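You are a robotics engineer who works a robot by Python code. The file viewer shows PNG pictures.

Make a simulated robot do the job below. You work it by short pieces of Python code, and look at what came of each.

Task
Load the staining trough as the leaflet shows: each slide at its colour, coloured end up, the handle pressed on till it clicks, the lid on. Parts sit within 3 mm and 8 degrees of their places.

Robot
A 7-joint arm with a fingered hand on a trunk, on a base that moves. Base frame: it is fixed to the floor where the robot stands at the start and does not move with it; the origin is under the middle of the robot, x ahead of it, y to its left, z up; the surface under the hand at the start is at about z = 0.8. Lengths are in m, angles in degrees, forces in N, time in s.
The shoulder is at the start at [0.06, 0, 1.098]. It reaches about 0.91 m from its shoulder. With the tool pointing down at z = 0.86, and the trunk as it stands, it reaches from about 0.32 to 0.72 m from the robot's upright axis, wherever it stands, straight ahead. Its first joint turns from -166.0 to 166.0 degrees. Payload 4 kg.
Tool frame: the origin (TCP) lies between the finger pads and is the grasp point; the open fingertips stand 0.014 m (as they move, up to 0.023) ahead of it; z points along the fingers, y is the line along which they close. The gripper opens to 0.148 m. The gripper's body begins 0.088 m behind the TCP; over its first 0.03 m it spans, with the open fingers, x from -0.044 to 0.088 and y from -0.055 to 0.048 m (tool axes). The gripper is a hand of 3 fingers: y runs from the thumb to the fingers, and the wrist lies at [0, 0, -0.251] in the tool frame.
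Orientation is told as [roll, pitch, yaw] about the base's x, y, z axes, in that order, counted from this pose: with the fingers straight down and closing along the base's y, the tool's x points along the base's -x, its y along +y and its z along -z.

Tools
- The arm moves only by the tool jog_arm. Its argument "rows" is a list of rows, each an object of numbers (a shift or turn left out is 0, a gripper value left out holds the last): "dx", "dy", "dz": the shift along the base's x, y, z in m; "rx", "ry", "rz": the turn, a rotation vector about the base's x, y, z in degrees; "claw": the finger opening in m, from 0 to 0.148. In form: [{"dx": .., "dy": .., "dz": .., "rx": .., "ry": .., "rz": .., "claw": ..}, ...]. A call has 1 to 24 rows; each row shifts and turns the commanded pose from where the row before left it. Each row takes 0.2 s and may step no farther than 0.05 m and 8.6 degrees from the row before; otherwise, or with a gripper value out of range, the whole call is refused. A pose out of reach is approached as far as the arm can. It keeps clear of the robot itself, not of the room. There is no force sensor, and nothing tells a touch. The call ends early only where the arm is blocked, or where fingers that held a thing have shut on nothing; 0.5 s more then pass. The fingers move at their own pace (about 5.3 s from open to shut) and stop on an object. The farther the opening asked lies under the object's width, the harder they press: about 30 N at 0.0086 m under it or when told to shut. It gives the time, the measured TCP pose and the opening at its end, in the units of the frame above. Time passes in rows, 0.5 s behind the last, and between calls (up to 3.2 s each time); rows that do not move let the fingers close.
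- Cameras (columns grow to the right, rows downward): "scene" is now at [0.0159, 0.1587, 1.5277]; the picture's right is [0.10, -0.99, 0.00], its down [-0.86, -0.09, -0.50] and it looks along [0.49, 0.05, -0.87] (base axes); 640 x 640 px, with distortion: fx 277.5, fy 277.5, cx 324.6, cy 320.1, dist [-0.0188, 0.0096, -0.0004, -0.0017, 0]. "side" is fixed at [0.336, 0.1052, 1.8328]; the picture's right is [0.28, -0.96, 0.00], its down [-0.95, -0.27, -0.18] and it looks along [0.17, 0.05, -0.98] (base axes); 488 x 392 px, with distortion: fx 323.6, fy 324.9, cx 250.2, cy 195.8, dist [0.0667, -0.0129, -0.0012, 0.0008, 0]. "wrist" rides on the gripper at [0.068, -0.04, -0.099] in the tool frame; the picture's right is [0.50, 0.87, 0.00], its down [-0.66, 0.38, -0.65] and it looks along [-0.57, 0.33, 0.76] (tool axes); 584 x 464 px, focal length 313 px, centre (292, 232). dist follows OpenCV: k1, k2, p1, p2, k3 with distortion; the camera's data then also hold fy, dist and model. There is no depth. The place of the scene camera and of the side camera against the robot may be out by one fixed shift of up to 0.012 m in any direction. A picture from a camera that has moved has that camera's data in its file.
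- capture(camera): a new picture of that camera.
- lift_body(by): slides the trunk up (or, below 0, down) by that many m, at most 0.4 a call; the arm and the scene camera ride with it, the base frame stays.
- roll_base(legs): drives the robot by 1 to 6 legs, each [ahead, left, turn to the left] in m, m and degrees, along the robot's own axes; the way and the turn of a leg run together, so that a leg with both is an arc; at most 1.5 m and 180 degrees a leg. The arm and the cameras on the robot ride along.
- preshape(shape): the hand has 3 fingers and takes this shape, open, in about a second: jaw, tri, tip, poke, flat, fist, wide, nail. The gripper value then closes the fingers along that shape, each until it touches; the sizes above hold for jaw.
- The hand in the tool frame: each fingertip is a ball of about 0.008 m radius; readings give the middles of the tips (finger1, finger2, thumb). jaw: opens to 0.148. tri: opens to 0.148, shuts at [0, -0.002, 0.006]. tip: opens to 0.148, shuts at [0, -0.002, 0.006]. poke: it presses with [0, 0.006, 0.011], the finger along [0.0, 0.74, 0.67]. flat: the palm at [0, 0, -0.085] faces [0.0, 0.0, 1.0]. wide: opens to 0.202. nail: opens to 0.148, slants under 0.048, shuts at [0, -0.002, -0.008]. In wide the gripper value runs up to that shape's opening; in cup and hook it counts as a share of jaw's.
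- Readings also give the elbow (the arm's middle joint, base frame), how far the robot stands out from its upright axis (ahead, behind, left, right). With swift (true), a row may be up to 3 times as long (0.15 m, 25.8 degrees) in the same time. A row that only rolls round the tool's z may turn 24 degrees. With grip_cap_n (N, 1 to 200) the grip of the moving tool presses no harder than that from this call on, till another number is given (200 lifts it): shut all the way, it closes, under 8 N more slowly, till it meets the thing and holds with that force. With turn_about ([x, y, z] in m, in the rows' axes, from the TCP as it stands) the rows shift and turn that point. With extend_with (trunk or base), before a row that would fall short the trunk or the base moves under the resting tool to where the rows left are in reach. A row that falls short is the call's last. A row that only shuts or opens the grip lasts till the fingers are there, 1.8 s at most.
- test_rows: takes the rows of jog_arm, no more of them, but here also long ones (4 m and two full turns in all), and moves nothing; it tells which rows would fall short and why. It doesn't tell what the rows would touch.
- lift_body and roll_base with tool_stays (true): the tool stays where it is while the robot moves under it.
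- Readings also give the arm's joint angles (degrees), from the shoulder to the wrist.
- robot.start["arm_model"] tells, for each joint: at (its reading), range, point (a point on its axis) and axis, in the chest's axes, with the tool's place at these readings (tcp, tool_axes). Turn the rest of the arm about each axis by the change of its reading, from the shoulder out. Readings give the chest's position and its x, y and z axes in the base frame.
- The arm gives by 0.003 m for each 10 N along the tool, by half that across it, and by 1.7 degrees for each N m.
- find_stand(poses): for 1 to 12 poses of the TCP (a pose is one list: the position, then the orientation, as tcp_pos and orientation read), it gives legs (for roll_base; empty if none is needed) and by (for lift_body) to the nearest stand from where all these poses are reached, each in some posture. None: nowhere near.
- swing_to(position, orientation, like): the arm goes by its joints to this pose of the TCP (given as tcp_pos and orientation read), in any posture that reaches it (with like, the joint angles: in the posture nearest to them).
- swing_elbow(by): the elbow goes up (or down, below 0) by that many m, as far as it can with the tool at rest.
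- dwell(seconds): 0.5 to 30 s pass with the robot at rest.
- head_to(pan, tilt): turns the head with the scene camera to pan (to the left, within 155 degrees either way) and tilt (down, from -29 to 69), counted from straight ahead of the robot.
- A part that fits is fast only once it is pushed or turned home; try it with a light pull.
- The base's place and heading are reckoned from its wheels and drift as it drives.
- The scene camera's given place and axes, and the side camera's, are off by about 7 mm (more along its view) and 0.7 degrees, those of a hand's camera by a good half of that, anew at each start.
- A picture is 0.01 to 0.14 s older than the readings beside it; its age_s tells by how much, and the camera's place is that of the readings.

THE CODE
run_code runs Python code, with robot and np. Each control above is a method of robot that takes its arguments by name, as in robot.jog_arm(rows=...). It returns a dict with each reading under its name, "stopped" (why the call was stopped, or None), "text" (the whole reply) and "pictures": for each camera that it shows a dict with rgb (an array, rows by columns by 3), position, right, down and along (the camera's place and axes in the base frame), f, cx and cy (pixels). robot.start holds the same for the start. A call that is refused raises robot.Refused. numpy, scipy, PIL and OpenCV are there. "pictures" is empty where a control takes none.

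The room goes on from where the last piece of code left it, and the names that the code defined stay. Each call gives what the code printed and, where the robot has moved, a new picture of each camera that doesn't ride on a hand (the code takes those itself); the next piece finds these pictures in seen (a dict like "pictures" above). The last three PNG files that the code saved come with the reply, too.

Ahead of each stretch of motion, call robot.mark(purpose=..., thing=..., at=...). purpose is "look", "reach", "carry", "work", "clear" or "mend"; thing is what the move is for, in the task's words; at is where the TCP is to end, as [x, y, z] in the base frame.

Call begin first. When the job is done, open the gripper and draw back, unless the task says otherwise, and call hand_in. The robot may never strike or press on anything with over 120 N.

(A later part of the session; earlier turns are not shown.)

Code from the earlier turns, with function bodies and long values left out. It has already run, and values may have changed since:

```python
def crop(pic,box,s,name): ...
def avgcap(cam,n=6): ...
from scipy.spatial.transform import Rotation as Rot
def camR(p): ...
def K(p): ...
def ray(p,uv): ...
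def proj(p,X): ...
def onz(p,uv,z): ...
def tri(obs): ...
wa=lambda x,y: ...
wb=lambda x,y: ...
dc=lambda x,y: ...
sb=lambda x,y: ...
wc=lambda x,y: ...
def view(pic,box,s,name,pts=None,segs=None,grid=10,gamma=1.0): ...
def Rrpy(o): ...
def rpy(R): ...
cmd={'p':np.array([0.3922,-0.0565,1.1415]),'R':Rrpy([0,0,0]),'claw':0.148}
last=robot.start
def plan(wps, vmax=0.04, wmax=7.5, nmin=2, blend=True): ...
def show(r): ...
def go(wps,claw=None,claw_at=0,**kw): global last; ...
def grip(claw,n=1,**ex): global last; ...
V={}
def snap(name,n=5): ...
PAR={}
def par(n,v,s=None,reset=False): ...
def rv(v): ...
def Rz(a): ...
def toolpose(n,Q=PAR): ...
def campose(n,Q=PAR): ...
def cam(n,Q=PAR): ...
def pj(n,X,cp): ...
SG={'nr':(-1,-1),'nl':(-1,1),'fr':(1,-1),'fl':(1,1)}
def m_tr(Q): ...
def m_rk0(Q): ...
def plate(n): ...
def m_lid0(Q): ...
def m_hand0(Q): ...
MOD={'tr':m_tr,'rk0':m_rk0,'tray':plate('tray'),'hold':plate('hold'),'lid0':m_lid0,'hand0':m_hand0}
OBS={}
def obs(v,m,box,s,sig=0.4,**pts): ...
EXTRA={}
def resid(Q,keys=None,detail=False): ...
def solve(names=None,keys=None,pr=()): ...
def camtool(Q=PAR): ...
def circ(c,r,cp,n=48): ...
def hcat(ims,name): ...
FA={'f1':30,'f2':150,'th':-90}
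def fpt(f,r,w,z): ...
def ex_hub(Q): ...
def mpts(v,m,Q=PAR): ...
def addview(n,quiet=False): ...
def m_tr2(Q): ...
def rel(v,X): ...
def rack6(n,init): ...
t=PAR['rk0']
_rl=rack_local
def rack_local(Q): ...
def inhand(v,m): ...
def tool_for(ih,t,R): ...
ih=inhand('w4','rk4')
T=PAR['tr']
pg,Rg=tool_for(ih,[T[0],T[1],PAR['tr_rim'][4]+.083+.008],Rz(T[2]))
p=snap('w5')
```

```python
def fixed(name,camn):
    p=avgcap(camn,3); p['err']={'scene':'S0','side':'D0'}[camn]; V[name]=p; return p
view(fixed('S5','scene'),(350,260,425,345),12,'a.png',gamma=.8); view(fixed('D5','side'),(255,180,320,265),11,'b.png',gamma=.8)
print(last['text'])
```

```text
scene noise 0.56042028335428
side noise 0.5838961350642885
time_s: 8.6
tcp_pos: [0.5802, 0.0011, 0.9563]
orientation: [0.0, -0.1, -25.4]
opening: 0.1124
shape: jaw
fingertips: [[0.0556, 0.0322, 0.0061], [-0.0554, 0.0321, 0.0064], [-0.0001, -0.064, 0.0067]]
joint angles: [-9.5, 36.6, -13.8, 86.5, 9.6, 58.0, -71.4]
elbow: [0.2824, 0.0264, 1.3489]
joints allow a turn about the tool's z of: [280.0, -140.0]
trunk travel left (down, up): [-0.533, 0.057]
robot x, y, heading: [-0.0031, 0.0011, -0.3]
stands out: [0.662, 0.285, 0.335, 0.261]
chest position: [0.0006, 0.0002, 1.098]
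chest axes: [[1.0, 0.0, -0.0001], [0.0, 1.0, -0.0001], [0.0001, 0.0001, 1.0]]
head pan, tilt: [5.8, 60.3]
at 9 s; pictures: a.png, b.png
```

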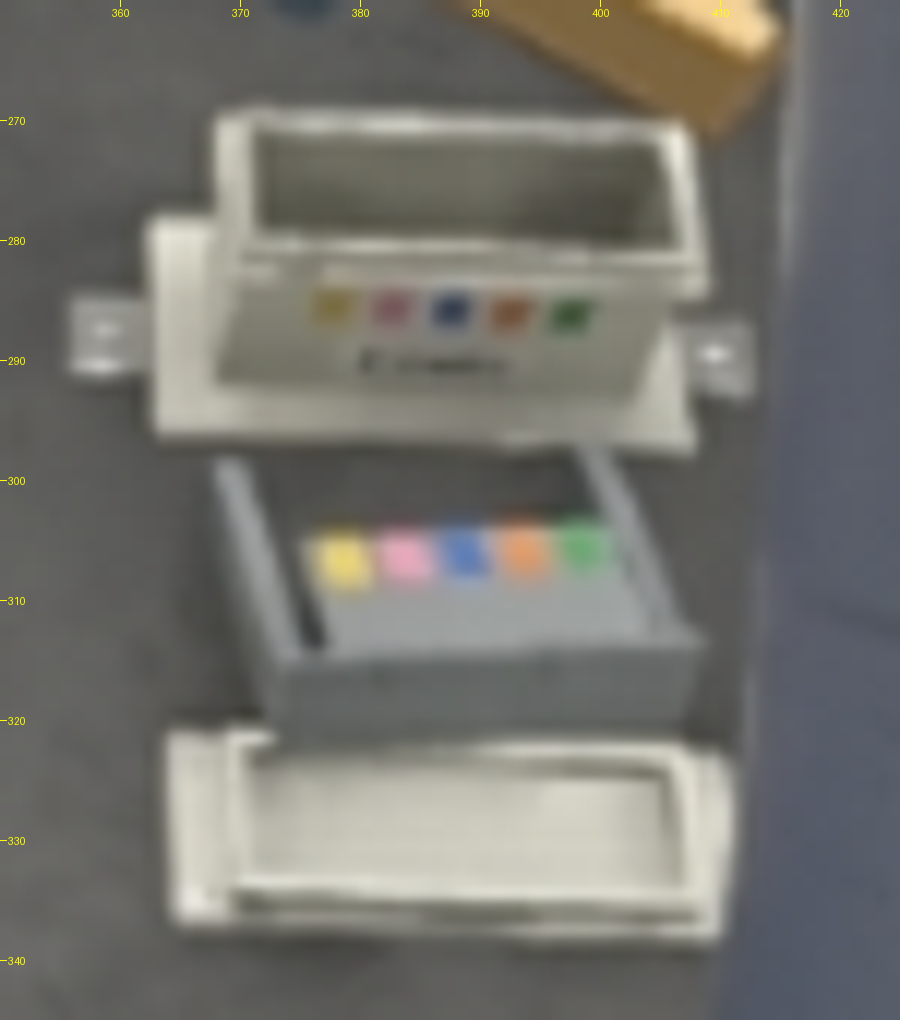

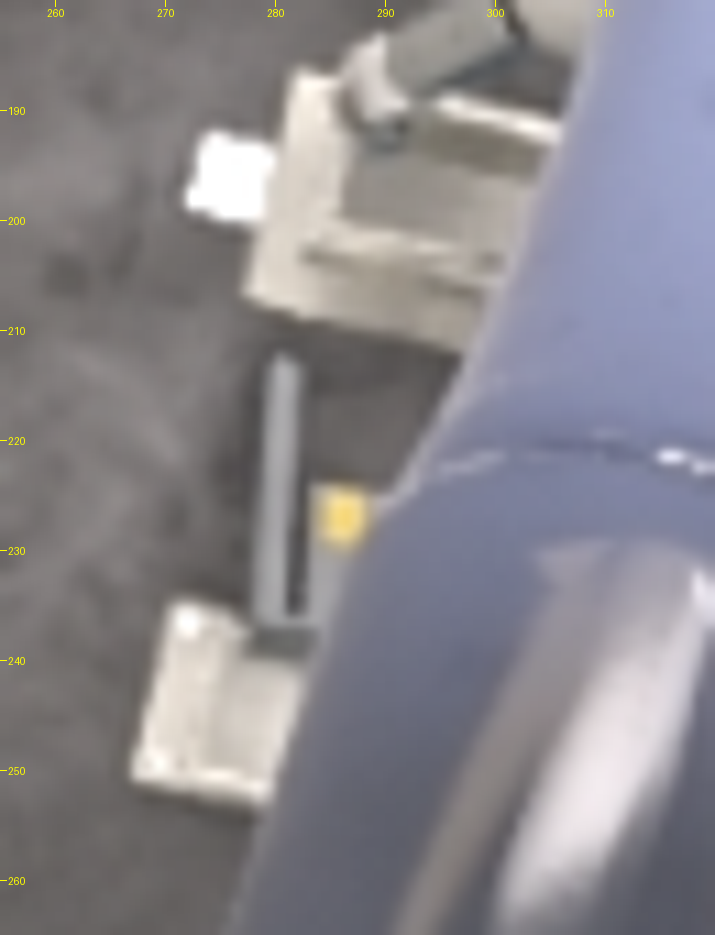

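```python
obs('w5','tr',(105,5),7,0.3,lnr=(484,49),onr=(524,140,.6),inr=(584,196),ifr=(668,697),ofr=(613,758),sr=(486,276,.6))
obs('w5','tr',(285,5),7,0.3,lnl=(905,102),onl=(864,190,.6),inl=(801,240),ifl=(692,733),ofl=(744,797),sl=(877,328,.6))
obs('w5','lid0',(0,0),2,0.5,fr=(296,413),fl=(531,531),nl=(593,471),nr=(343,331),bnr=(368,284),bnl=(592,418))
par('tr_floor',[.81],[.005])
_m2=MOD['tr']
def m_tr3(Q):
    d,t,R=_m2(Q); r=Q['tr_rim']
    for k,(a,c) in SG.items():
        d['g'+k]=[a*r[2],c*r[3],Q['tr_floor'][0]]; d['i'+k]=[a*r[2],c*r[3],r[4]-Q['tr_ch'][0]]
    return d,t,R
par('tr_ch',[.001],[.001]); MOD['tr']=m_tr3
for v in ['w1','w2']:
    for k in ['inr','inl']: OBS[(v,'tr')].pop(k,None)
obs('w5','tr',(105,5),7,0.6,gfr=(797,490)); obs('w5','tr',(285,5),7,0.6,gfl=(565,527))
par('rk_col',[-.047],[.003])
_rl2=rack_local
def rack_local(Q):
    d=_rl2(Q); f=Q['rk_floor']
    for k,(a,c) in SG.items(): d['b'+k]=[a*f[0],c*f[1],-.082]
    for i in range(5): d['c%d'%i]=[-Q['rk_wall'][1]-.0002,(i-2)*Q['rk_teeth'][1],Q['rk_col'][0]]
    return d
obs('w4','rk4',(105,5),7,0.4,c0=(790,345),c1=(1050,351)); obs('w4','rk4',(285,5),7,0.4,c3=(312,367),c4=(567,375))
solve(pr=['mount','tr','tr_rim','tr_floor','tr_ch','tr_led','lid0','lid_d','w5','rk_col'])
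rack6('rk5',[.5,0,.812,0,98,11])
obs('S5','rk5',(350,260),12,0.4,c0=(584,545),c1=(524,549),c2=(464,553),c3=(405,557),c4=(345,561),bnl=(272,668),bnr=(707,645),bfl=(272,752,1),ponl=(213,461),pinl_=(242,459),pinr_=(578,447,1))
obs('D5','rk5',(255,180),11,0.4,c4=(342,516),ponl=(273,353),pinl_=(301,356),bnl=(250,626))
solve(names=['rk5'],keys=[('S5','rk5'),('D5','rk5')],pr='all'); _=resid(PAR,keys=[('S5','rk5'),('D5','rk5')],detail=True)
def world(m): d,t,R=MOD[m](PAR); return {k:R@np.array(v)+t for k,v in d.items()}
for k,v in world('rk5').items():
    if k[0] in 'bP' or k[:2] in('po','wo'): print(k,v)
# finger joints from hubs
def hub(f,uv,w):
    o,R=camtool(); v=R@np.array([(uv[0]-292)/312.8,(uv[1]-232)/312.8,1]); n=fpt(f,0,1,0); X=o+v*(w-o@n)/(v@n); return round(X@fpt(f,1,0,0),4),round(X[2],4)
print('r82',hub('f1',(537.3,106.2),-.0085),hub('f1',(569,195),-.0095))
print('r78',hub('f1',(533,109),-.0085),hub('f1',(584,193),-.0095))
print('r64',hub('f1',(505,118),-.0085),hub('f1',(583,191),-.0095),hub('th',(87,130),.0085))
```

```text
mount [-0.0026  0.0029  0.0021 -0.0375  0.0115  0.1325] +- [0.0012 0.0007 0.0018 0.0992 0.0861 0.0712]
tr [0.5517 0.0004 2.9875] +- [0.0014 0.0004 0.1047]
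tr_rim [0.0213 0.0564 0.0177 0.0532 0.8697] +- [0.0001 0.0002 0.0001 0.0002 0.0019]
lid0 [  0.6822  -0.0489 -32.549 ] +- [0.0017 0.0005 0.199 ]
lid_d [0.0248 0.0597 0.8389 0.8001] +- [0.0002 0.0003 0.002  0.0021]
tr_led [0.0255 0.0605 0.8615] +- [0.0001 0.0002 0.0019]
w5 [-0.     -0.0002 -0.0022  0.0171 -0.071  -0.0267] +- [0.0004 0.0004 0.0005 0.0836 0.091  0.0658]
tr_floor [0.8072] +- [0.0021]
tr_ch [0.002] +- [0.0003]
rk_col [-0.0489] +- [0.0005]
cost 253.2 696
rk5 [  0.5035   0.0042   0.8127  -0.2058 103.6505   9.4032] +- [0.0011 0.0007 0.0018 2.1786 1.1047 1.6965]
cost 6.5 30
S5 rk5 rms 0.42 mean [-0.05 -0.03] worst bfl [-0.77  0.92]
D5 rk5 rms 0.24 mean [0.06 0.06] worst bnl [ 0.24 -0.41]
ponr [ 0.5141 -0.0463  0.8214]
wonr [ 0.476  -0.0402  0.8386]
ponl [0.497  0.0555 0.8212]
wonl [0.4629 0.0374 0.8385]
pofr [ 0.51   -0.047   0.8042]
wofr [ 0.4681 -0.0416  0.8057]
pofl [0.4929 0.0548 0.804 ]
wofl [0.4551 0.036  0.8055]
PINr [ 0.5177 -0.0419  0.8113]
PINl [0.5018 0.0525 0.8111]
bnr [ 0.4375 -0.0594  0.8488]
bnl [0.4203 0.0429 0.8486]
bfr [ 0.4295 -0.0608  0.8155]
bfl [0.4123 0.0415 0.8153]
r82 (np.float64(0.0792), np.float64(-0.0155)) (np.float64(0.0672), np.float64(-0.0482))
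r78 (np.float64(0.078), np.float64(-0.0158)) (np.float64(0.0691), np.float64(-0.049))
r64 (np.float64(0.0721), np.float64(-0.0142)) (np.float64(0.0693), np.float64(-0.0485)) (np.float64(0.0671), np.float64(-0.0155))
at 9 s; pictures: none, as the robot has not moved
```

```python
def test(wps,start=None):
    p,R=(cmd['p'],cmd['R']); rows=[]
    for q,Q_ in wps:
        Q_=Rrpy(Q_) if np.ndim(Q_)==1 else Q_
        d=np.array(q)-p; r=Rot.from_matrix(Q_@R.T).as_rotvec(degrees=True); rows.append(dict(zip(['dx','dy','dz','rx','ry','rz'],map(float,list(d)+list(r))))); p,R=np.array(q),Q_
    print(robot.test_rows(rows=rows)['text'])
def post_grip(m,tilt=25):
    d,t,R=MOD[m](PAR); yaw=PAR[m][5]
    Rg=Rrpy([0,tilt,yaw]); c=t+R@[-.002,.0479,-.020]
    return c+Rg@[0,.0045,-.006],Rg,t,R
pg,Rg,t,R=post_grip('rk5'); print(pg,Rg[:,2])
ih=(Rg.T@(t-pg),Rg.T@R)
def stand(x,y,yaw,lean,dz):
    Rr=Rz(yaw)@rv([0,lean,0]); edge=np.array([x,y,.8+dz])+Rz(yaw)@[.0174,0,0]; return tool_for(ih,edge-Rr@[.0174,0,-.082],Rr)
for x,y,yaw in [(0.47,0,3),(0.52,-0.21,-10),(0.50,-0.21,3)]:
    pf,Rf=stand(x,y,yaw,11,0); print(pf,rpy(Rf))
    test([(pg+[.012,0,.06],Rg),(pg,Rg),(pg+[0,0,.09],Rg),(pf+[0,0,.05],Rf),(pf,Rf)])
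S=cam('S0'); print([onz(S,u,.8) for u in [(162,357),(324,364),(490,369),(577,372),(522,229)]])
```

```text
[0.4786 0.0532 0.8247] [-0.4169 -0.069  -0.9063]
[0.4719 0.0526 0.8669] [  0.356  -67.6504   2.7877]
would fall short: row 4, 5 (row 4: joint 4 at its end (1 is at the shoulder); short by 0.004 m and 28.0 degrees; the last pose is in reach with the trunk moved by 0.05 m; with extend_with the robot looks for a place from which the rows are in reach)
fingertips at the last pose, as now bent (base frame): [[0.454, 0.084, 0.812], [0.496, 0.086, 0.915], [0.481, -0.011, 0.864]]
[ 0.5337 -0.1592  0.8669] [  0.356  -67.6504 -10.2123]
every row is in reach
fingertips at the last pose, as now bent (base frame): [[0.523, -0.125, 0.812], [0.565, -0.132, 0.915], [0.528, -0.223, 0.864]]
[ 0.5019 -0.1574  0.8669] [  0.356  -67.6504   2.7877]
every row is in reach
fingertips at the last pose, as now bent (base frame): [[0.484, -0.126, 0.812], [0.526, -0.124, 0.915], [0.511, -0.221, 0.864]]
[array([0.2577, 0.625 , 0.8   ]), array([0.2804, 0.1704, 0.8   ]), array([ 0.3081, -0.2906,  0.8   ]), array([ 0.3214, -0.5327,  0.8   ]), array([ 0.8788, -0.5213,  0.8   ])]
at 9 s; pictures: scene, side
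```

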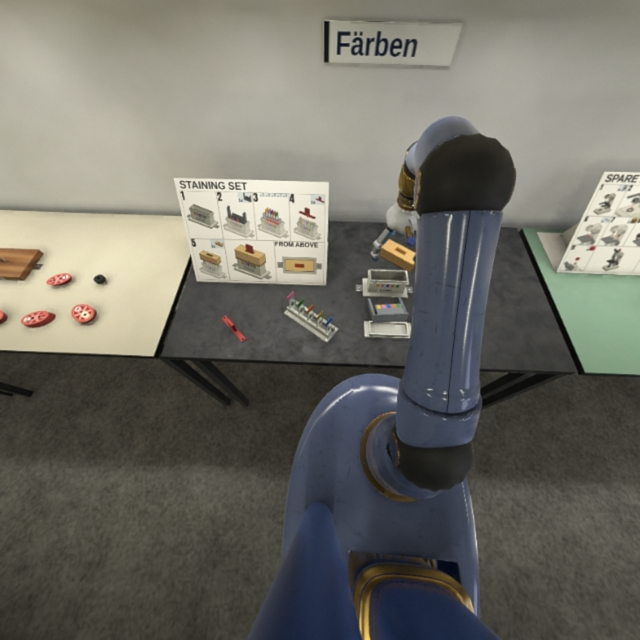

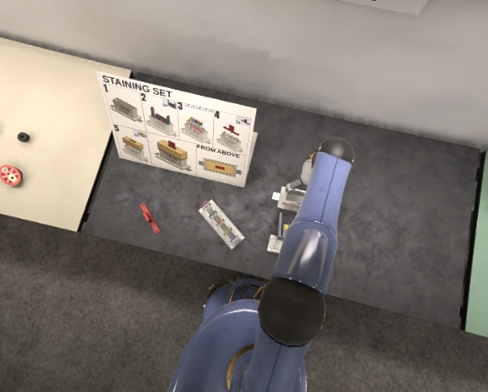

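```python
robot.mark(purpose='mend',thing='rack',at=list(map(float,pg)))
r=go([([.515,.045,.935],[0,20,3]),(pg+[.012,.002,.055],Rg)],vmax=.012,wmax=4,claw=.030)
p=snap('w6'); addview('w6'); view(p,(0,0,584,464),2,'a.png',grid=50,gamma=.75,pts=list(mpts('w6','rk5').values()))
```

```text
stopped None t 12.0 tcp [0.4904, 0.0549, 0.8796] [0.0, 25.2, 9.5] cmd [0.4906 0.0552 0.8797] [ 0.  25.   9.4] open 0.0295 tips [[0.02, 0.011, 0.0053], [-0.02, 0.0105, 0.0054], [-0.0003, -0.0232, 0.0062]] q [-10.2, 48.2, -3.9, 83.8, 1.9, 73.2, -93.5] chest [0.0007, 0.0002, 1.098]
w6 cam in cmd tool [ 0.0679 -0.0408 -0.0985] first-last 4.12
w6 cam-cmd [-0.4 -1.2 -1. ] read-cmd [-0.2 -0.3 -0.1] [ 0.01 25.17  9.5 ]
at 12 s; pictures: scene, side, a.png
```

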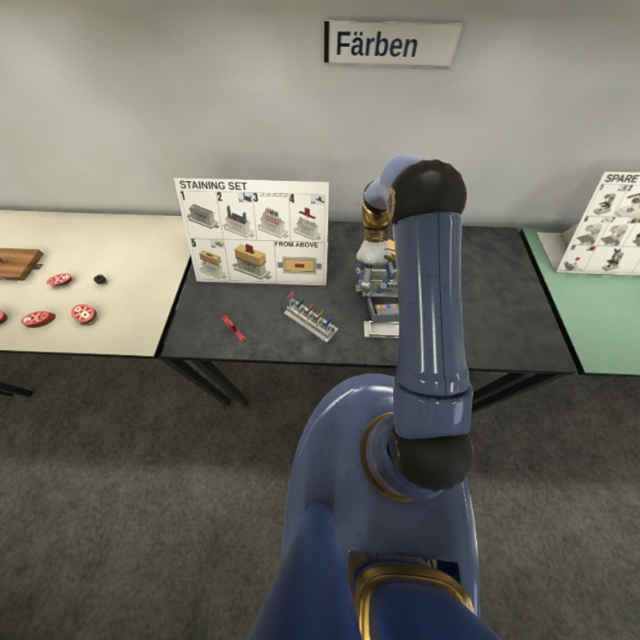

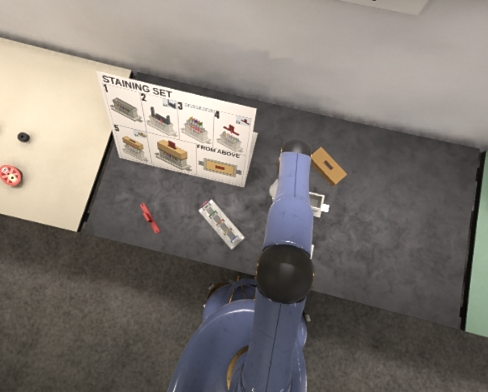

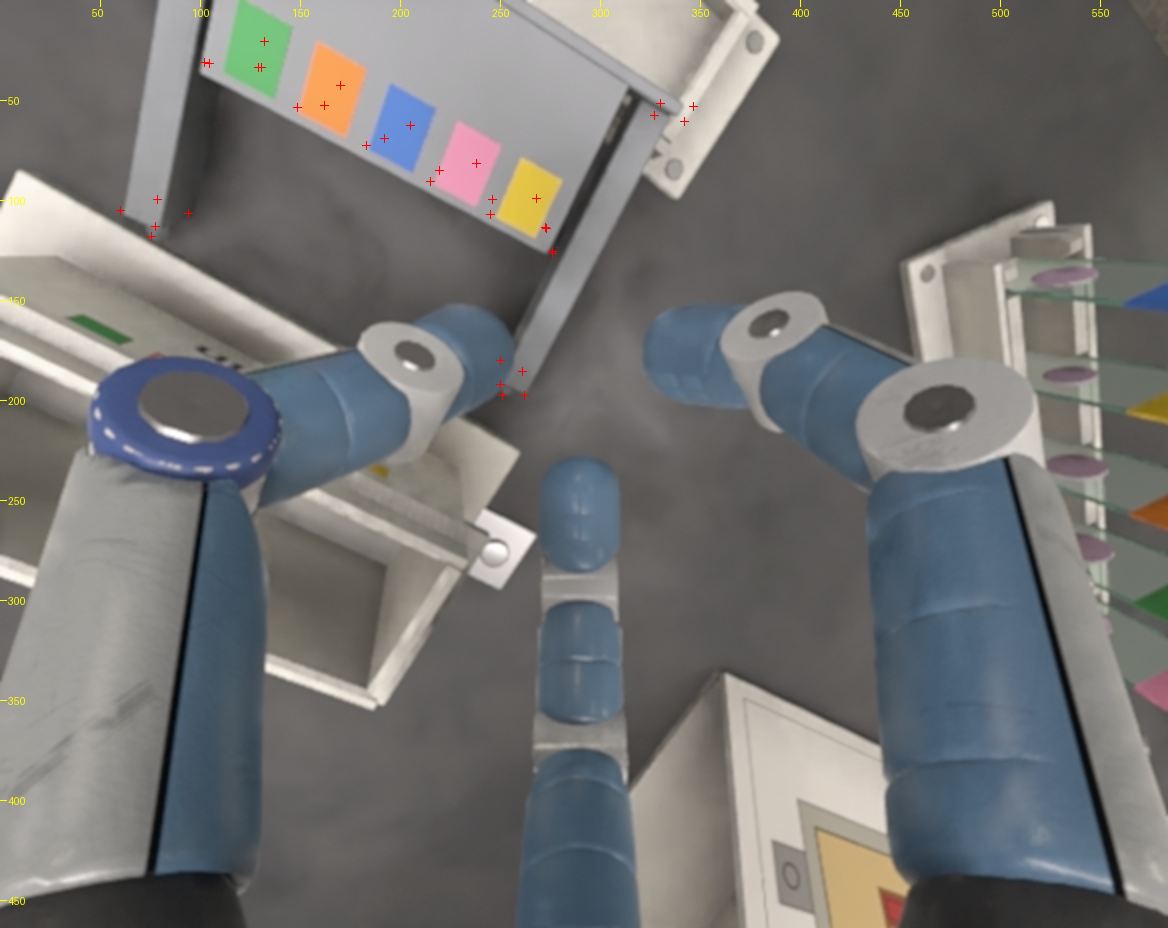

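```python
p=V['w6']; view(p,(0,0,230,180),6,'a.png',gamma=.75); view(p,(180,0,400,220),6,'b.png',gamma=.75); view(p,(434,90,584,370),5,'c.png',gamma=.75)
print('r23',hub('f1',(384.5,161.5),-.0085),hub('f1',(470,204),-.0095),hub('th',(207,177.5),.0085),hub('th',(97,203),.012))
```

```text
r23 (np.float64(0.0401), np.float64(-0.0082)) (np.float64(0.0525), np.float64(-0.0409)) (np.float64(0.034), np.float64(-0.0125)) (np.float64(0.0529), np.float64(-0.0435))
at 12 s; pictures: a.png, b.png, c.png
```

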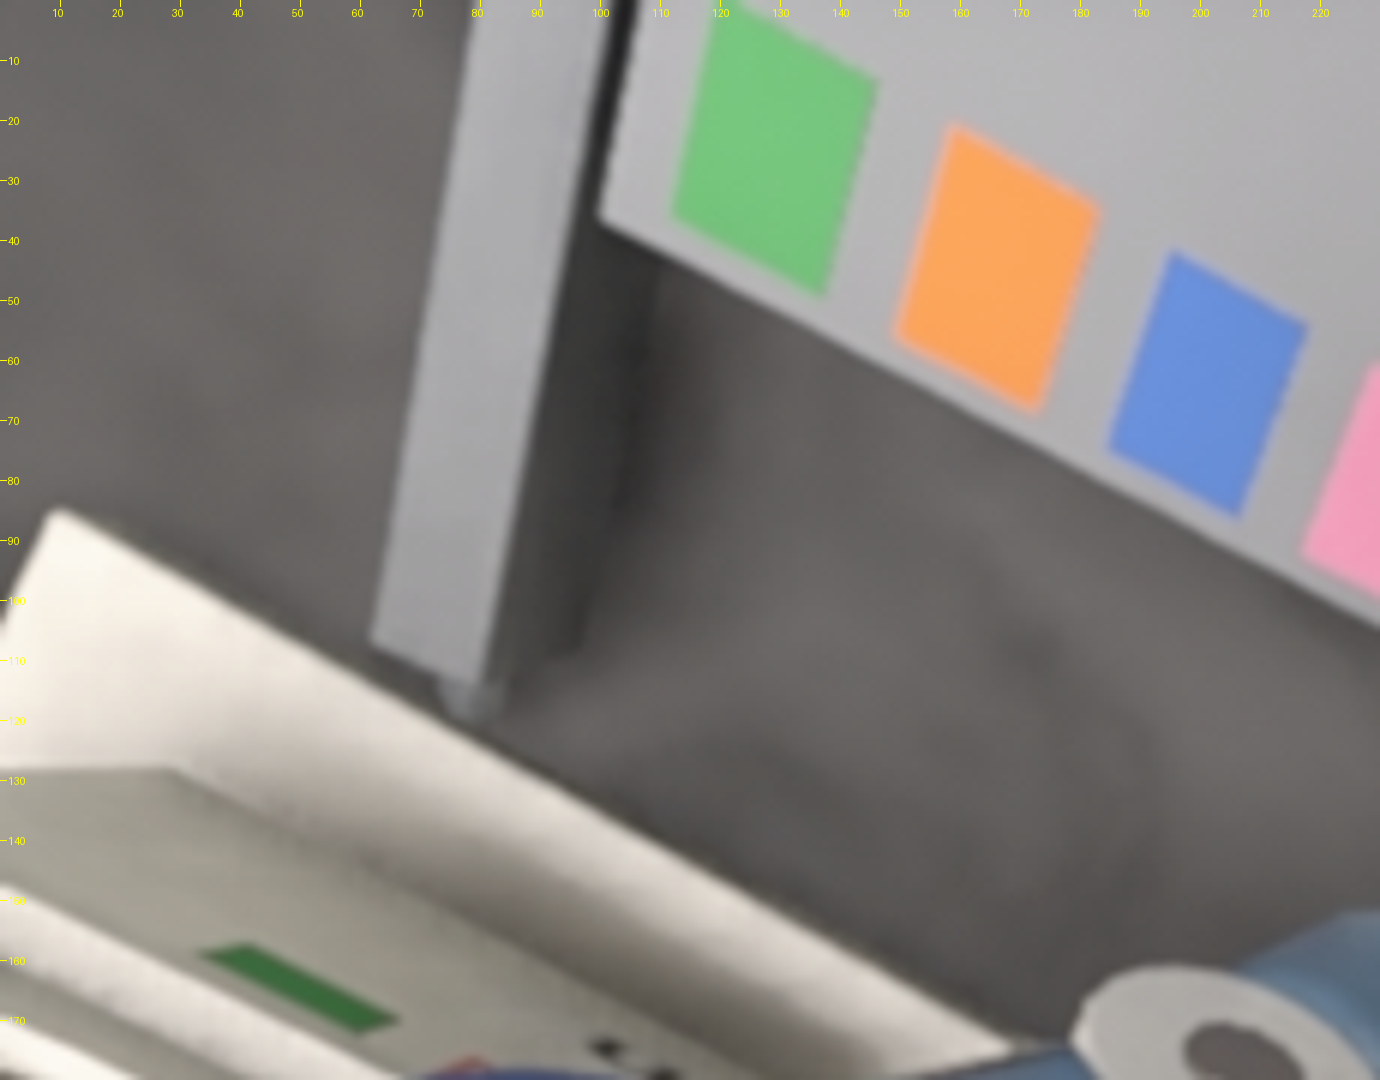

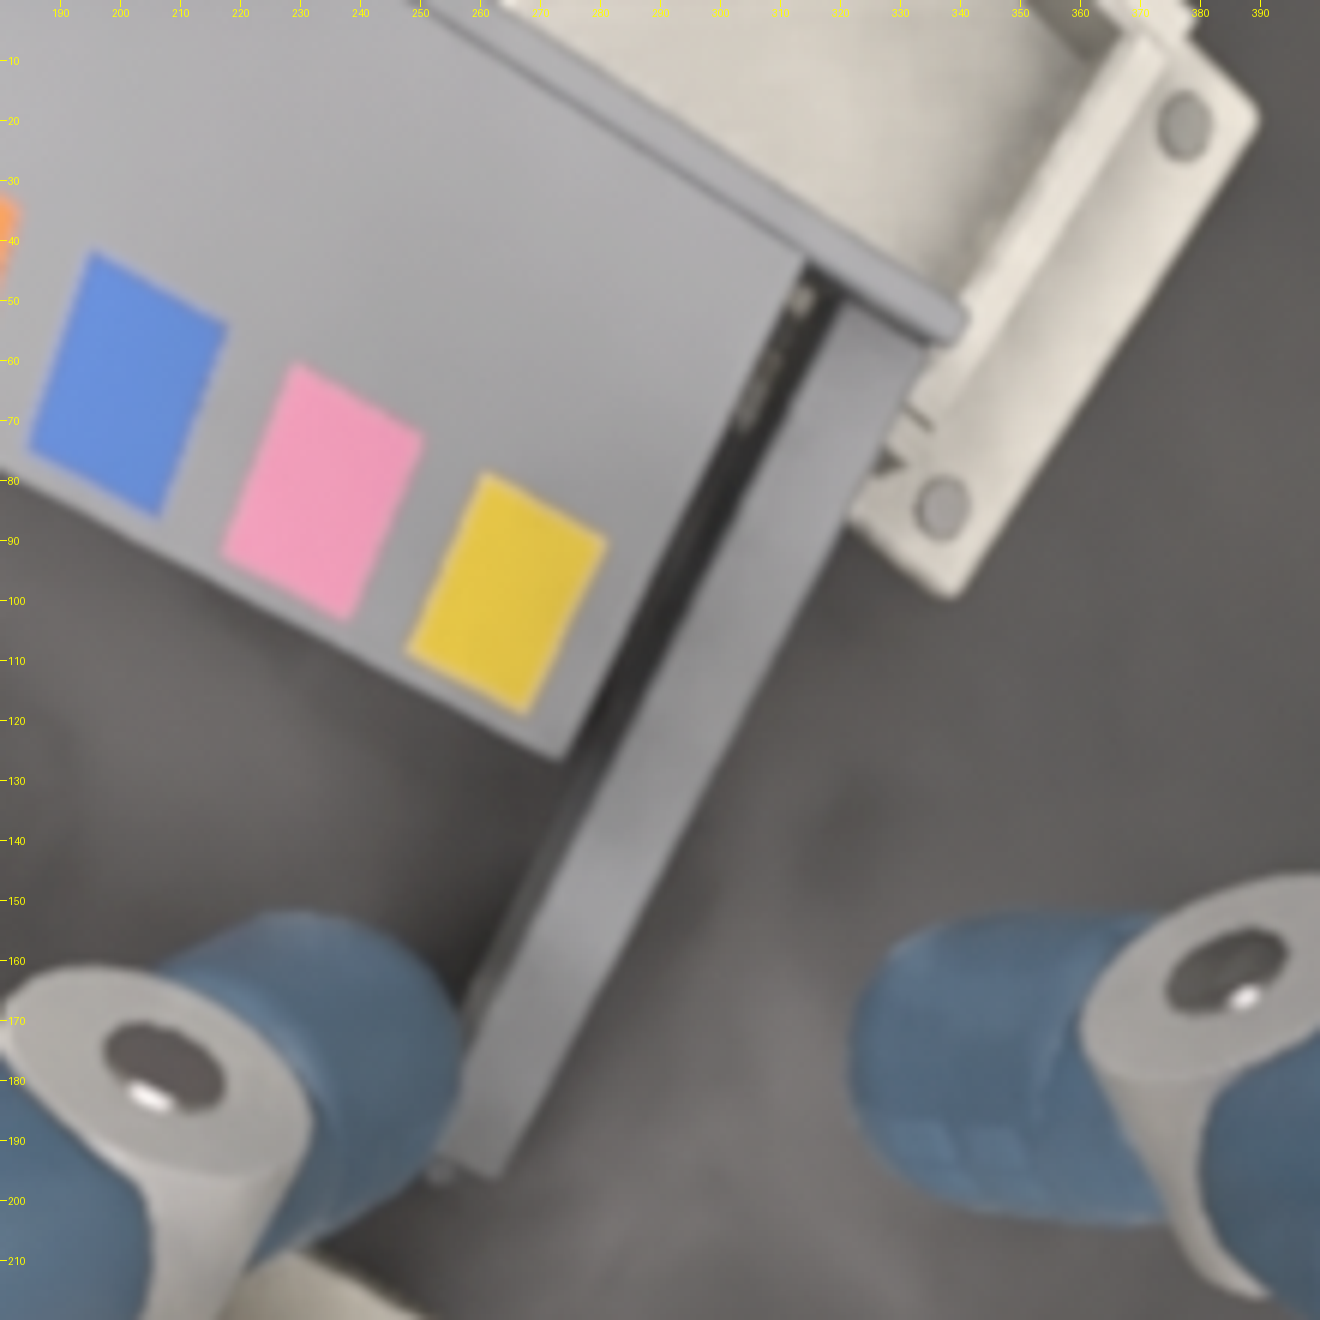

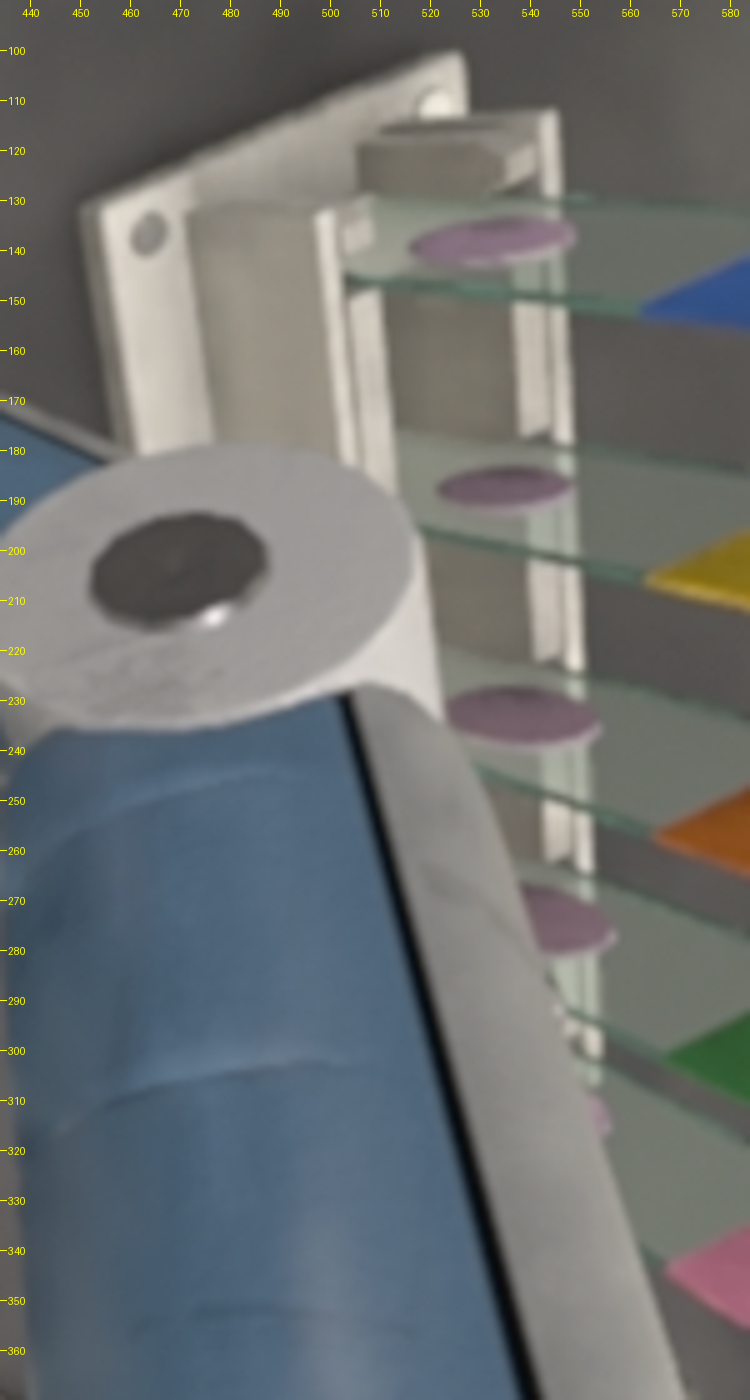

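```python
obs('w6','rk5',(0,0),6,0.4,ponr=(369,642),pinr_=(477,693,.8),wonr=(597,221),c1=(996,269),c2=(1207,386))
obs('w6','rk5',(180,0),6,0.4,c3=(323,493),c4=(507,595),wonl=(561,764),ponl=(494,1181),pinl_=(440,1155,.8),bnl=(973,316,.6),fnl=(945,350,.6))
obs('w6','tray',(180,0),6,0.4,snl=(1184,126),sfl=(942,509),nl=(1264,116,.7),fl=(951,604,.7))
obs('w6','tr',(0,0),6,0.4,bnr=(52,506),wnr=(172,768),c0=(300,989))
obs('w6','tr',(0,0),2,0.6,bnl=(520,453),sl=(495,552),ofl=(375,710))
obs('w6','hold',(434,90),5,0.5,sfr=(149,234),fr=(101,206,.7),nr=(464,50,.7))
par('rk_h',[-.082],[.002])
_rl3=rack_local
def rack_local(Q):
    d=_rl3(Q)
    for k in SG: d['b'+k][2]=Q['rk_h'][0]
    return d
_eh=ex_hub
EXTRA['hub']=lambda Q:_eh(Q)*np.array([.4,.4,.4,.4,1,1,1])
solve(pr=['mount','tr','tr_rim','rk5','rk_h','rk_floor','w6','w5','hold','tray_d']); _=resid(PAR,keys=[k for k in OBS if k[0]=='w6'],detail=True)
for k,v in world('rk5').items():
    if k[0] in 'bP' or k[:2] in('po',): print(k,v)
pg,Rg,t,R=post_grip('rk5'); print(pg,rpy(Rg))
for f in FA:
    print(f,[ (pg+Rg@fpt(f,r,0,z)).round(4) for r,z in [(.023,.006),(.04,-.008),(.053,-.042),(.04,-.088)]])
print(world('tr')['lnl'],world('tr')['onl'],world('tr')['bnl'])
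```

```text
mount [-0.003   0.0028  0.003  -0.2008  0.0587  0.1438] +- [0.0007 0.0005 0.0013 0.0831 0.0951 0.1031]
tr [0.5526 0.0005 3.013 ] +- [0.0009 0.0003 0.1336]
tr_rim [0.0214 0.0565 0.0177 0.0532 0.8694] +- [0.0001 0.0002 0.0001 0.0002 0.0013]
tray_d [0.026  0.0699 0.803  0.0202 0.064  0.804 ] +- [0.0001 0.0002 0.0013 0.0001 0.0002 0.0013]
hold [  0.4107   0.223  -32.2083] +- [0.001  0.0009 0.2157]
rk_floor [ 0.0168  0.0517 -0.0782] +- [0.0002 0.0002 0.0004]
w5 [ 0.0001 -0.0001 -0.0017  0.0081 -0.0405 -0.0227] +- [0.0004 0.0004 0.0004 0.0836 0.0865 0.0644]
rk5 [  0.5036   0.0047   0.8101   3.2224 104.5532  12.4919] +- [0.0009 0.0004 0.0013 0.5583 0.4471 0.3943]
w6 [-0.0002  0.0001 -0.0002  0.0606  0.0629 -0.0866] +- [0.0005 0.0004 0.0004 0.092  0.0958 0.0714]
rk_h [-0.081] +- [0.0004]
cost 303.2 783
w6 rk5 rms 0.78 mean [-0.24 -0.01] worst pinl_ [-3.22 -0.8 ]
w6 tray rms 0.26 mean [-0.    0.04] worst nl [-0.49  0.03]
w6 tr rms 0.96 mean [-0.19 -0.09] worst c0 [-2.71  0.91]
w6 hold rms 0.46 mean [-0.38 -0.4 ] worst nr [-0.55 -0.68]
ponr [ 0.5151 -0.046   0.8172]
ponl [0.4966 0.0557 0.8203]
pofr [ 0.5106 -0.0462  0.8   ]
pofl [0.4921 0.0554 0.8031]
PINr [ 0.5183 -0.0413  0.8071]
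PINl [0.5012 0.0531 0.8099]
bnr [ 0.4401 -0.0604  0.8453]
bnl [0.4217 0.0413 0.8484]
bfr [ 0.4316 -0.061   0.8127]
bfl [0.4131 0.0407 0.8158]
[0.4781 0.0532 0.824 ] [ 0.     25.     12.4919]
f1 [array([0.4555, 0.06  , 0.827 ]), array([0.4464, 0.0667, 0.8459]), array([0.449 , 0.0739, 0.8814]), array([0.4794, 0.074 , 0.9184])]
f2 [array([0.4907, 0.0678, 0.8101]), array([0.5077, 0.0803, 0.8166]), array([0.5303, 0.0919, 0.8426]), array([0.5407, 0.0876, 0.8891])]
th [array([0.4806, 0.0302, 0.8185]), array([0.49  , 0.0149, 0.8312]), array([0.5069, 0.0053, 0.862 ]), array([0.523 , 0.0222, 0.9037])]
[0.5239 0.0596 0.8611] [0.5283 0.0558 0.8694] [0.5135 0.0688 0.807 ]
at 12 s; pictures: none, as the robot has not moved
```

```python
OBS[('w6','rk5')].pop('pinl_'); OBS[('w6','tr')].pop('c0')
solve(pr=['mount','tr','rk5'])
d,t,R=MOD['rk5'](PAR); yaw=np.degrees(np.arctan2(-R[0,1],R[1,1])); Rg=Rrpy([0,25,yaw]); c=t+R@[-.0028,.0479,-.021]; pg=c+Rg@[0,.0042,-.006]; print(pg,yaw)
robot.mark(purpose='mend',thing='rack',at=list(map(float,pg)))
r=go([(pg+[.002,.0004,.02],Rg,.02),(pg,Rg,.01)])
r=grip(0.0,n=1,grip_cap_n=25)
p=snap('w7'); addview('w7'); view(p,(0,0,584,464),2,'a.png',grid=50,gamma=.75,pts=list(mpts('w7','rk5').values()))
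```

```text
mount [-0.0032  0.0031  0.0031 -0.1936  0.0299  0.1439] +- [0.0007 0.0005 0.0013 0.0846 0.0957 0.1031]
tr [0.5529 0.0005 3.0119] +- [0.0009 0.0003 0.1339]
rk5 [  0.5037   0.0048   0.8098   2.9524 104.6378  12.257 ] +- [0.0009 0.0004 0.0014 0.5702 0.4494 0.4046]
cost 282.1 779
[0.4777 0.0528 0.8246] 10.231183444055848
stopped None t 13.3 tcp [0.477, 0.0533, 0.8244] [0.1, 25.1, 10.2] cmd [0.4777 0.0528 0.8246] [ 0.   25.   10.23] open 0.0294 tips [[0.02, 0.011, 0.0053], [-0.02, 0.0105, 0.0054], [-0.0003, -0.0232, 0.0062]] q [-10.9, 52.7, -4.6, 86.9, 2.8, 65.6, -94.6] chest [0.0003, 0.0012, 1.0986]
stopped None t 15.4 tcp [0.4772, 0.0533, 0.8245] [0.1, 25.1, 10.2] cmd [0.4777 0.0528 0.8246] [ 0.   25.   10.23] open 0.009 tips [[0.0057, 0.0049, 0.0025], [-0.0042, 0.0053, 0.0043], [0.0002, -0.0124, 0.0044]] q [-10.9, 52.7, -4.6, 87.0, 2.8, 65.5, -94.6] chest [0.0003, 0.0012, 1.0986]
w7 cam in cmd tool [ 0.0682 -0.0393 -0.0987] first-last 4.7
w7 cam-cmd [-0.3  0.1 -0.6] read-cmd [-0.5  0.5 -0.1] [ 0.04 25.06 10.22]
at 15 s; pictures: scene, side, a.png
```

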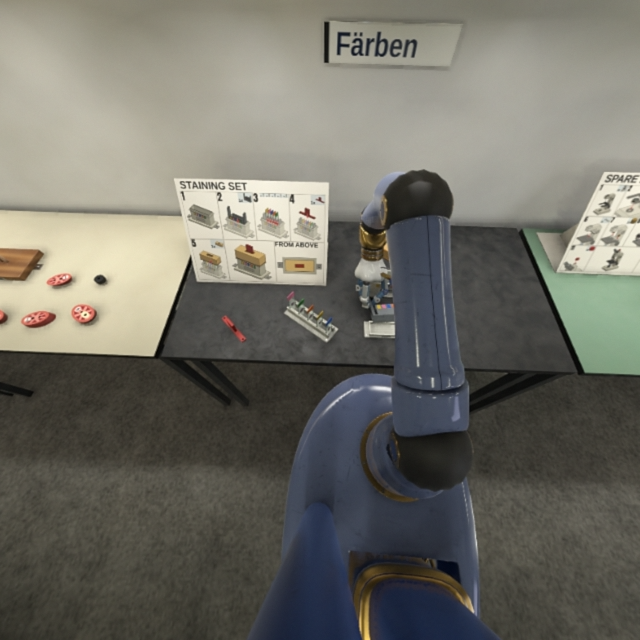

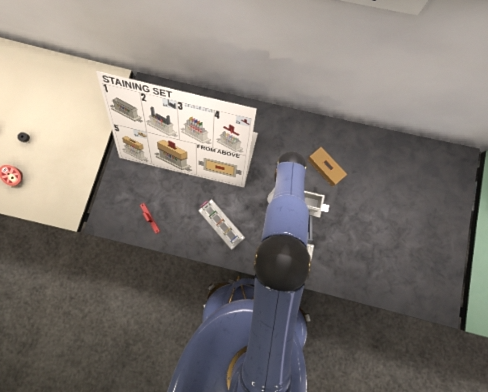

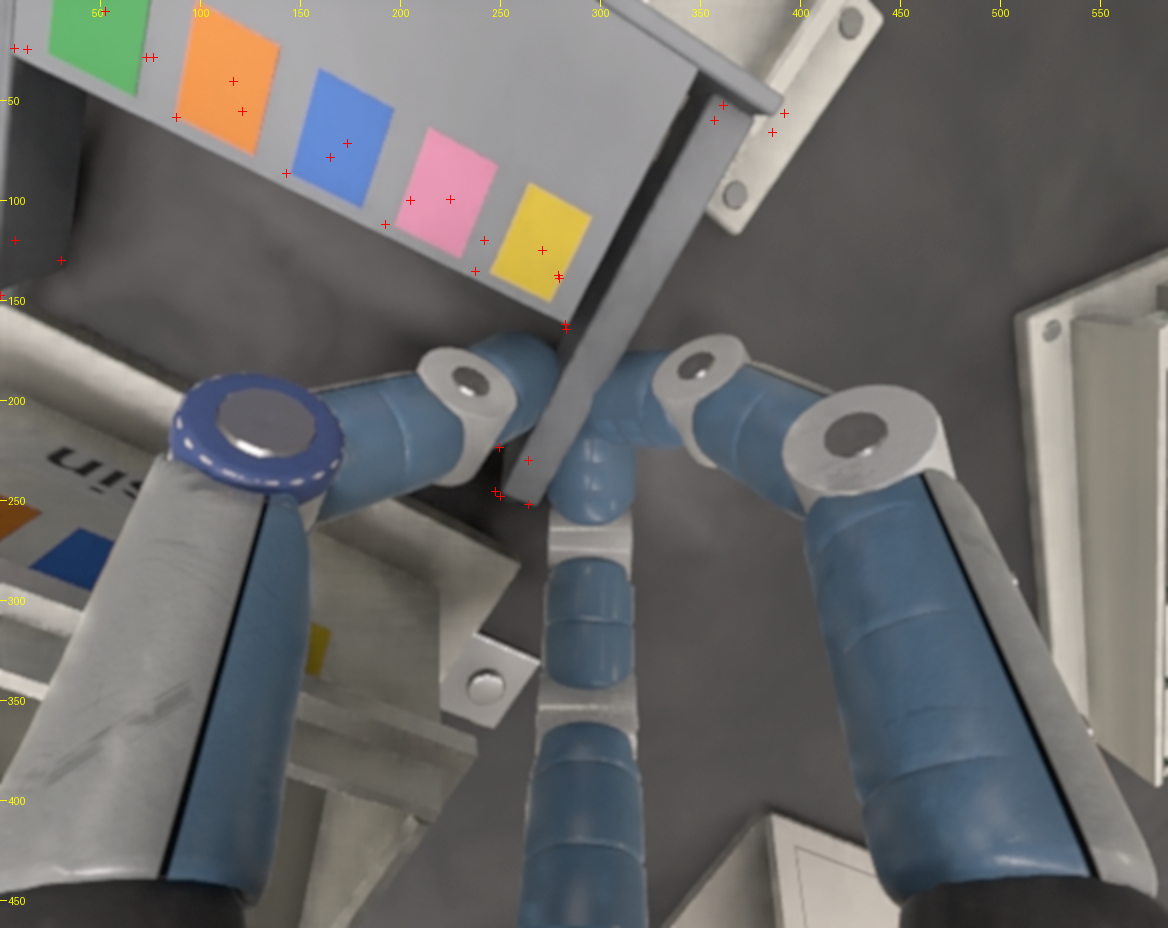

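```python
view(p,(215,130,345,270),9,'a.png',gamma=.65); view(p,(0,0,400,170),3.5,'b.png',gamma=.75)
rack6('rk7',PAR['rk5'])
obs('w7','rk7',(0,0),2,0.6,c1=(228,79),c2=(342.5,138),c3=(446,192.5),c4=(540.5,242.5),wonl=(567,322),wonr=(13,54),bnl=(785,99),fnl=(774,115),ponl=(538,507))
obs('w7','tray',(0,0),2,0.6,snl=(851,22),sfl=(735,195))
obs('w7','tr',(0,0),2,0.6,bnl=(521,565),sl=(487,687),lnl=(477,754,1))
obs('w7','hold',(0,0),2,0.6,sfr=(1051,330))
solve(names=['w7','rk7'],keys=[k for k in OBS if k[0]=='w7'],pr='all')
ih=inhand('w7','rk7'); print([ (ih[1].T@(np.array(q)-ih[0])).round(4) for q in last['fingertips']])
```

```text
w7 [ 0.0003  0.0008 -0.      0.0404  0.0536 -0.0837] +- [0.0001 0.0002 0.0002 0.0941 0.0951 0.0789]
rk7 [  0.5041   0.0065   0.8107   6.3192 103.4644  15.601 ] +- [0.0002 0.0002 0.0004 0.524  0.3983 0.3419]
cost 13.3 36
[array([-0.0048,  0.0572, -0.0244]), array([-0.0011,  0.0571, -0.0151]), array([-0.0028,  0.0396, -0.02  ])]
at 15 s; pictures: a.png, b.png
```

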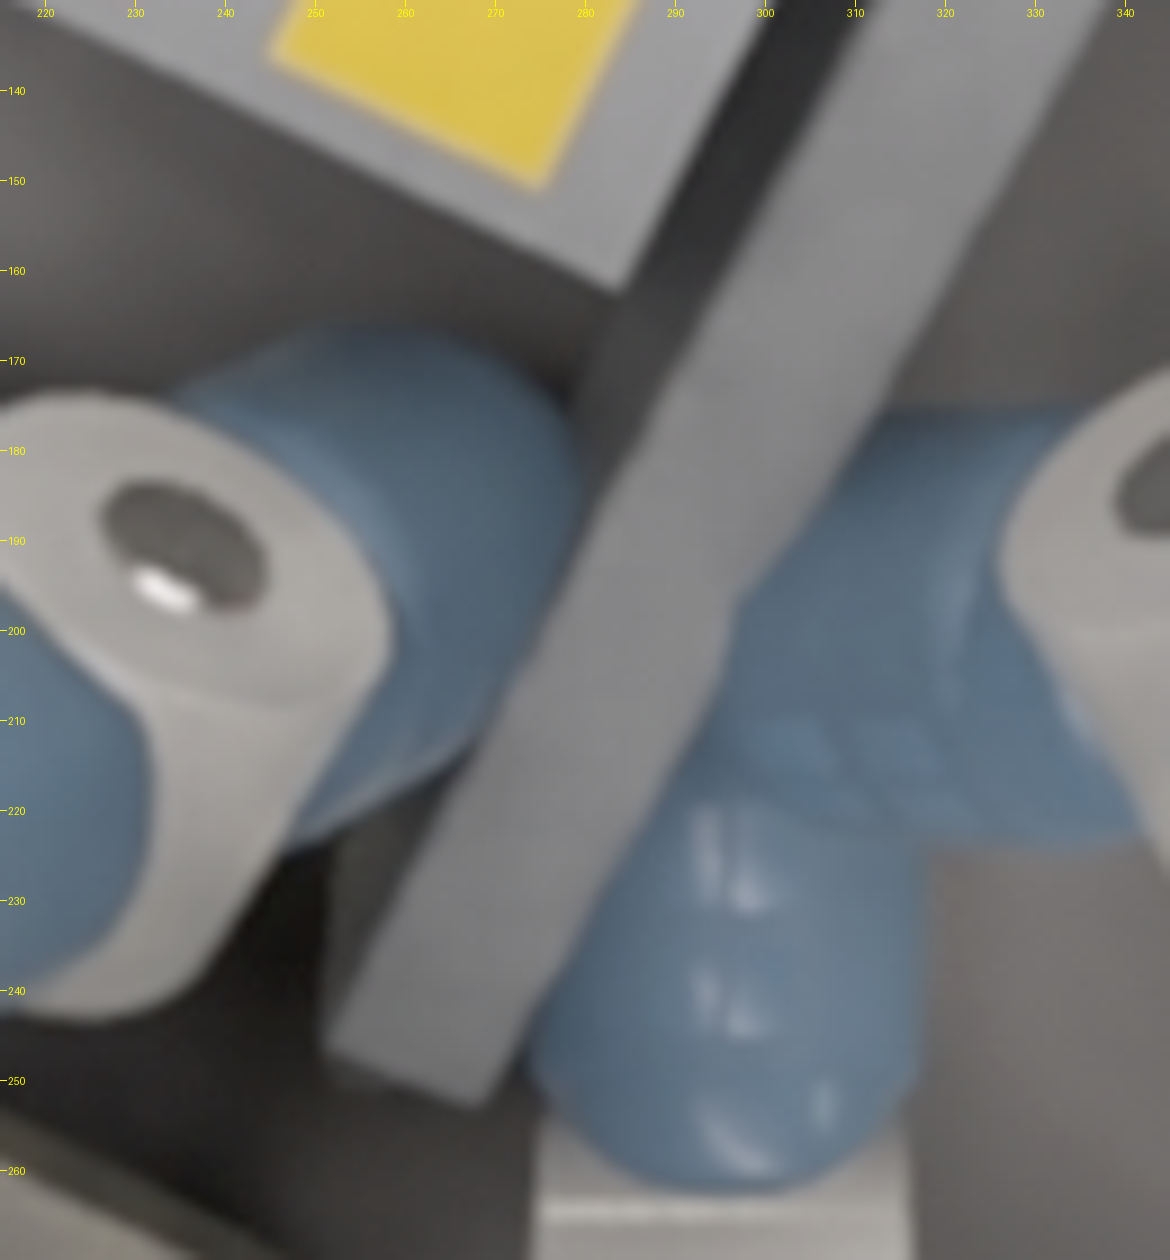

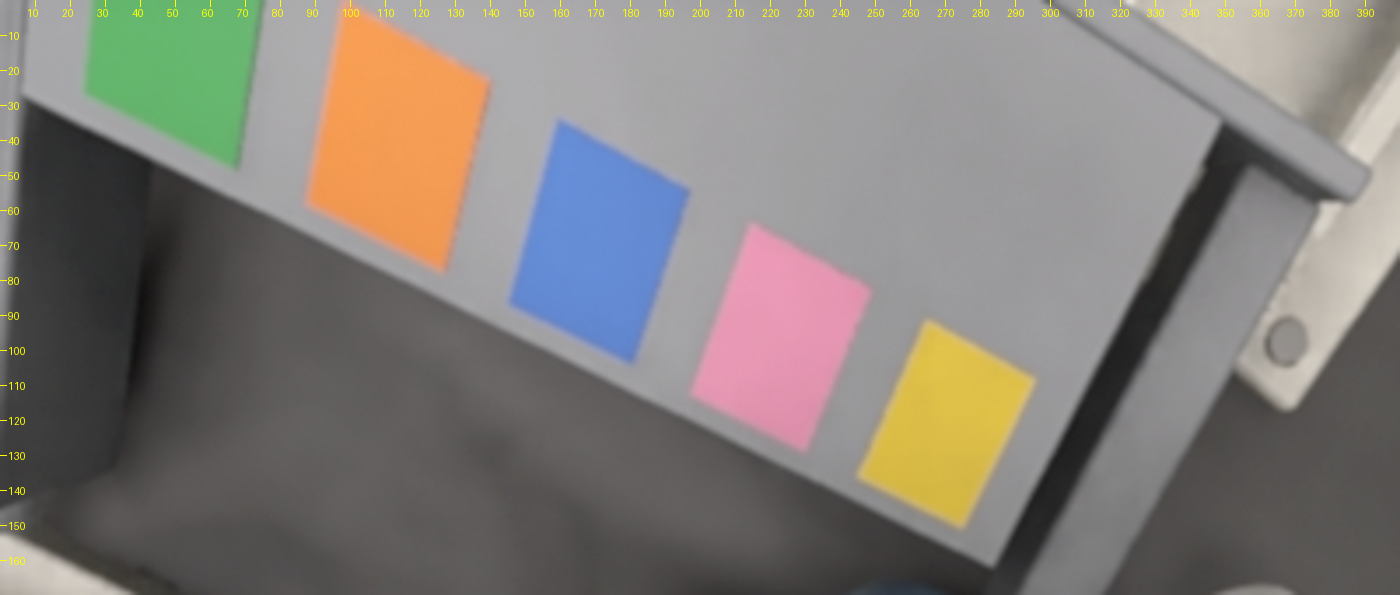

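```python
robot.mark(purpose='mend',thing='rack',at=[0.51,-0.16,0.867])
r=go([(cmd['p']+[0,0,.012],None,.006),(cmd['p']+[-.004,0,.028],None,.008)])
p=snap('w8'); addview('w8'); view(p,(0,0,584,464),2,'a.png',grid=50,gamma=.75)
view(fixed('S8','scene'),(345,250,425,345),10,'b.png',gamma=.8)
```

```text
stopped None t 17.1 tcp [0.4733, 0.0526, 0.8521] [0.1, 25.0, 10.2] cmd [0.4737 0.0528 0.8526] [ 0.   25.   10.23] open 0.009 tips [[0.0057, 0.0049, 0.0025], [-0.0042, 0.0053, 0.0043], [0.0002, -0.0124, 0.0044]] q [-10.9, 48.8, -4.5, 88.8, 2.4, 67.5, -94.4] chest [0.0004, 0.0012, 1.0986]
w8 cam in cmd tool [ 0.0686 -0.0398 -0.099 ] first-last 1.54
w8 cam-cmd [-0.5 -0.2 -0.2] read-cmd [-0.4 -0.2 -0.5] [ 0.08 25.04 10.21]
scene noise 0.5607345013196247
at 17 s; pictures: scene, side, a.png, b.png
```

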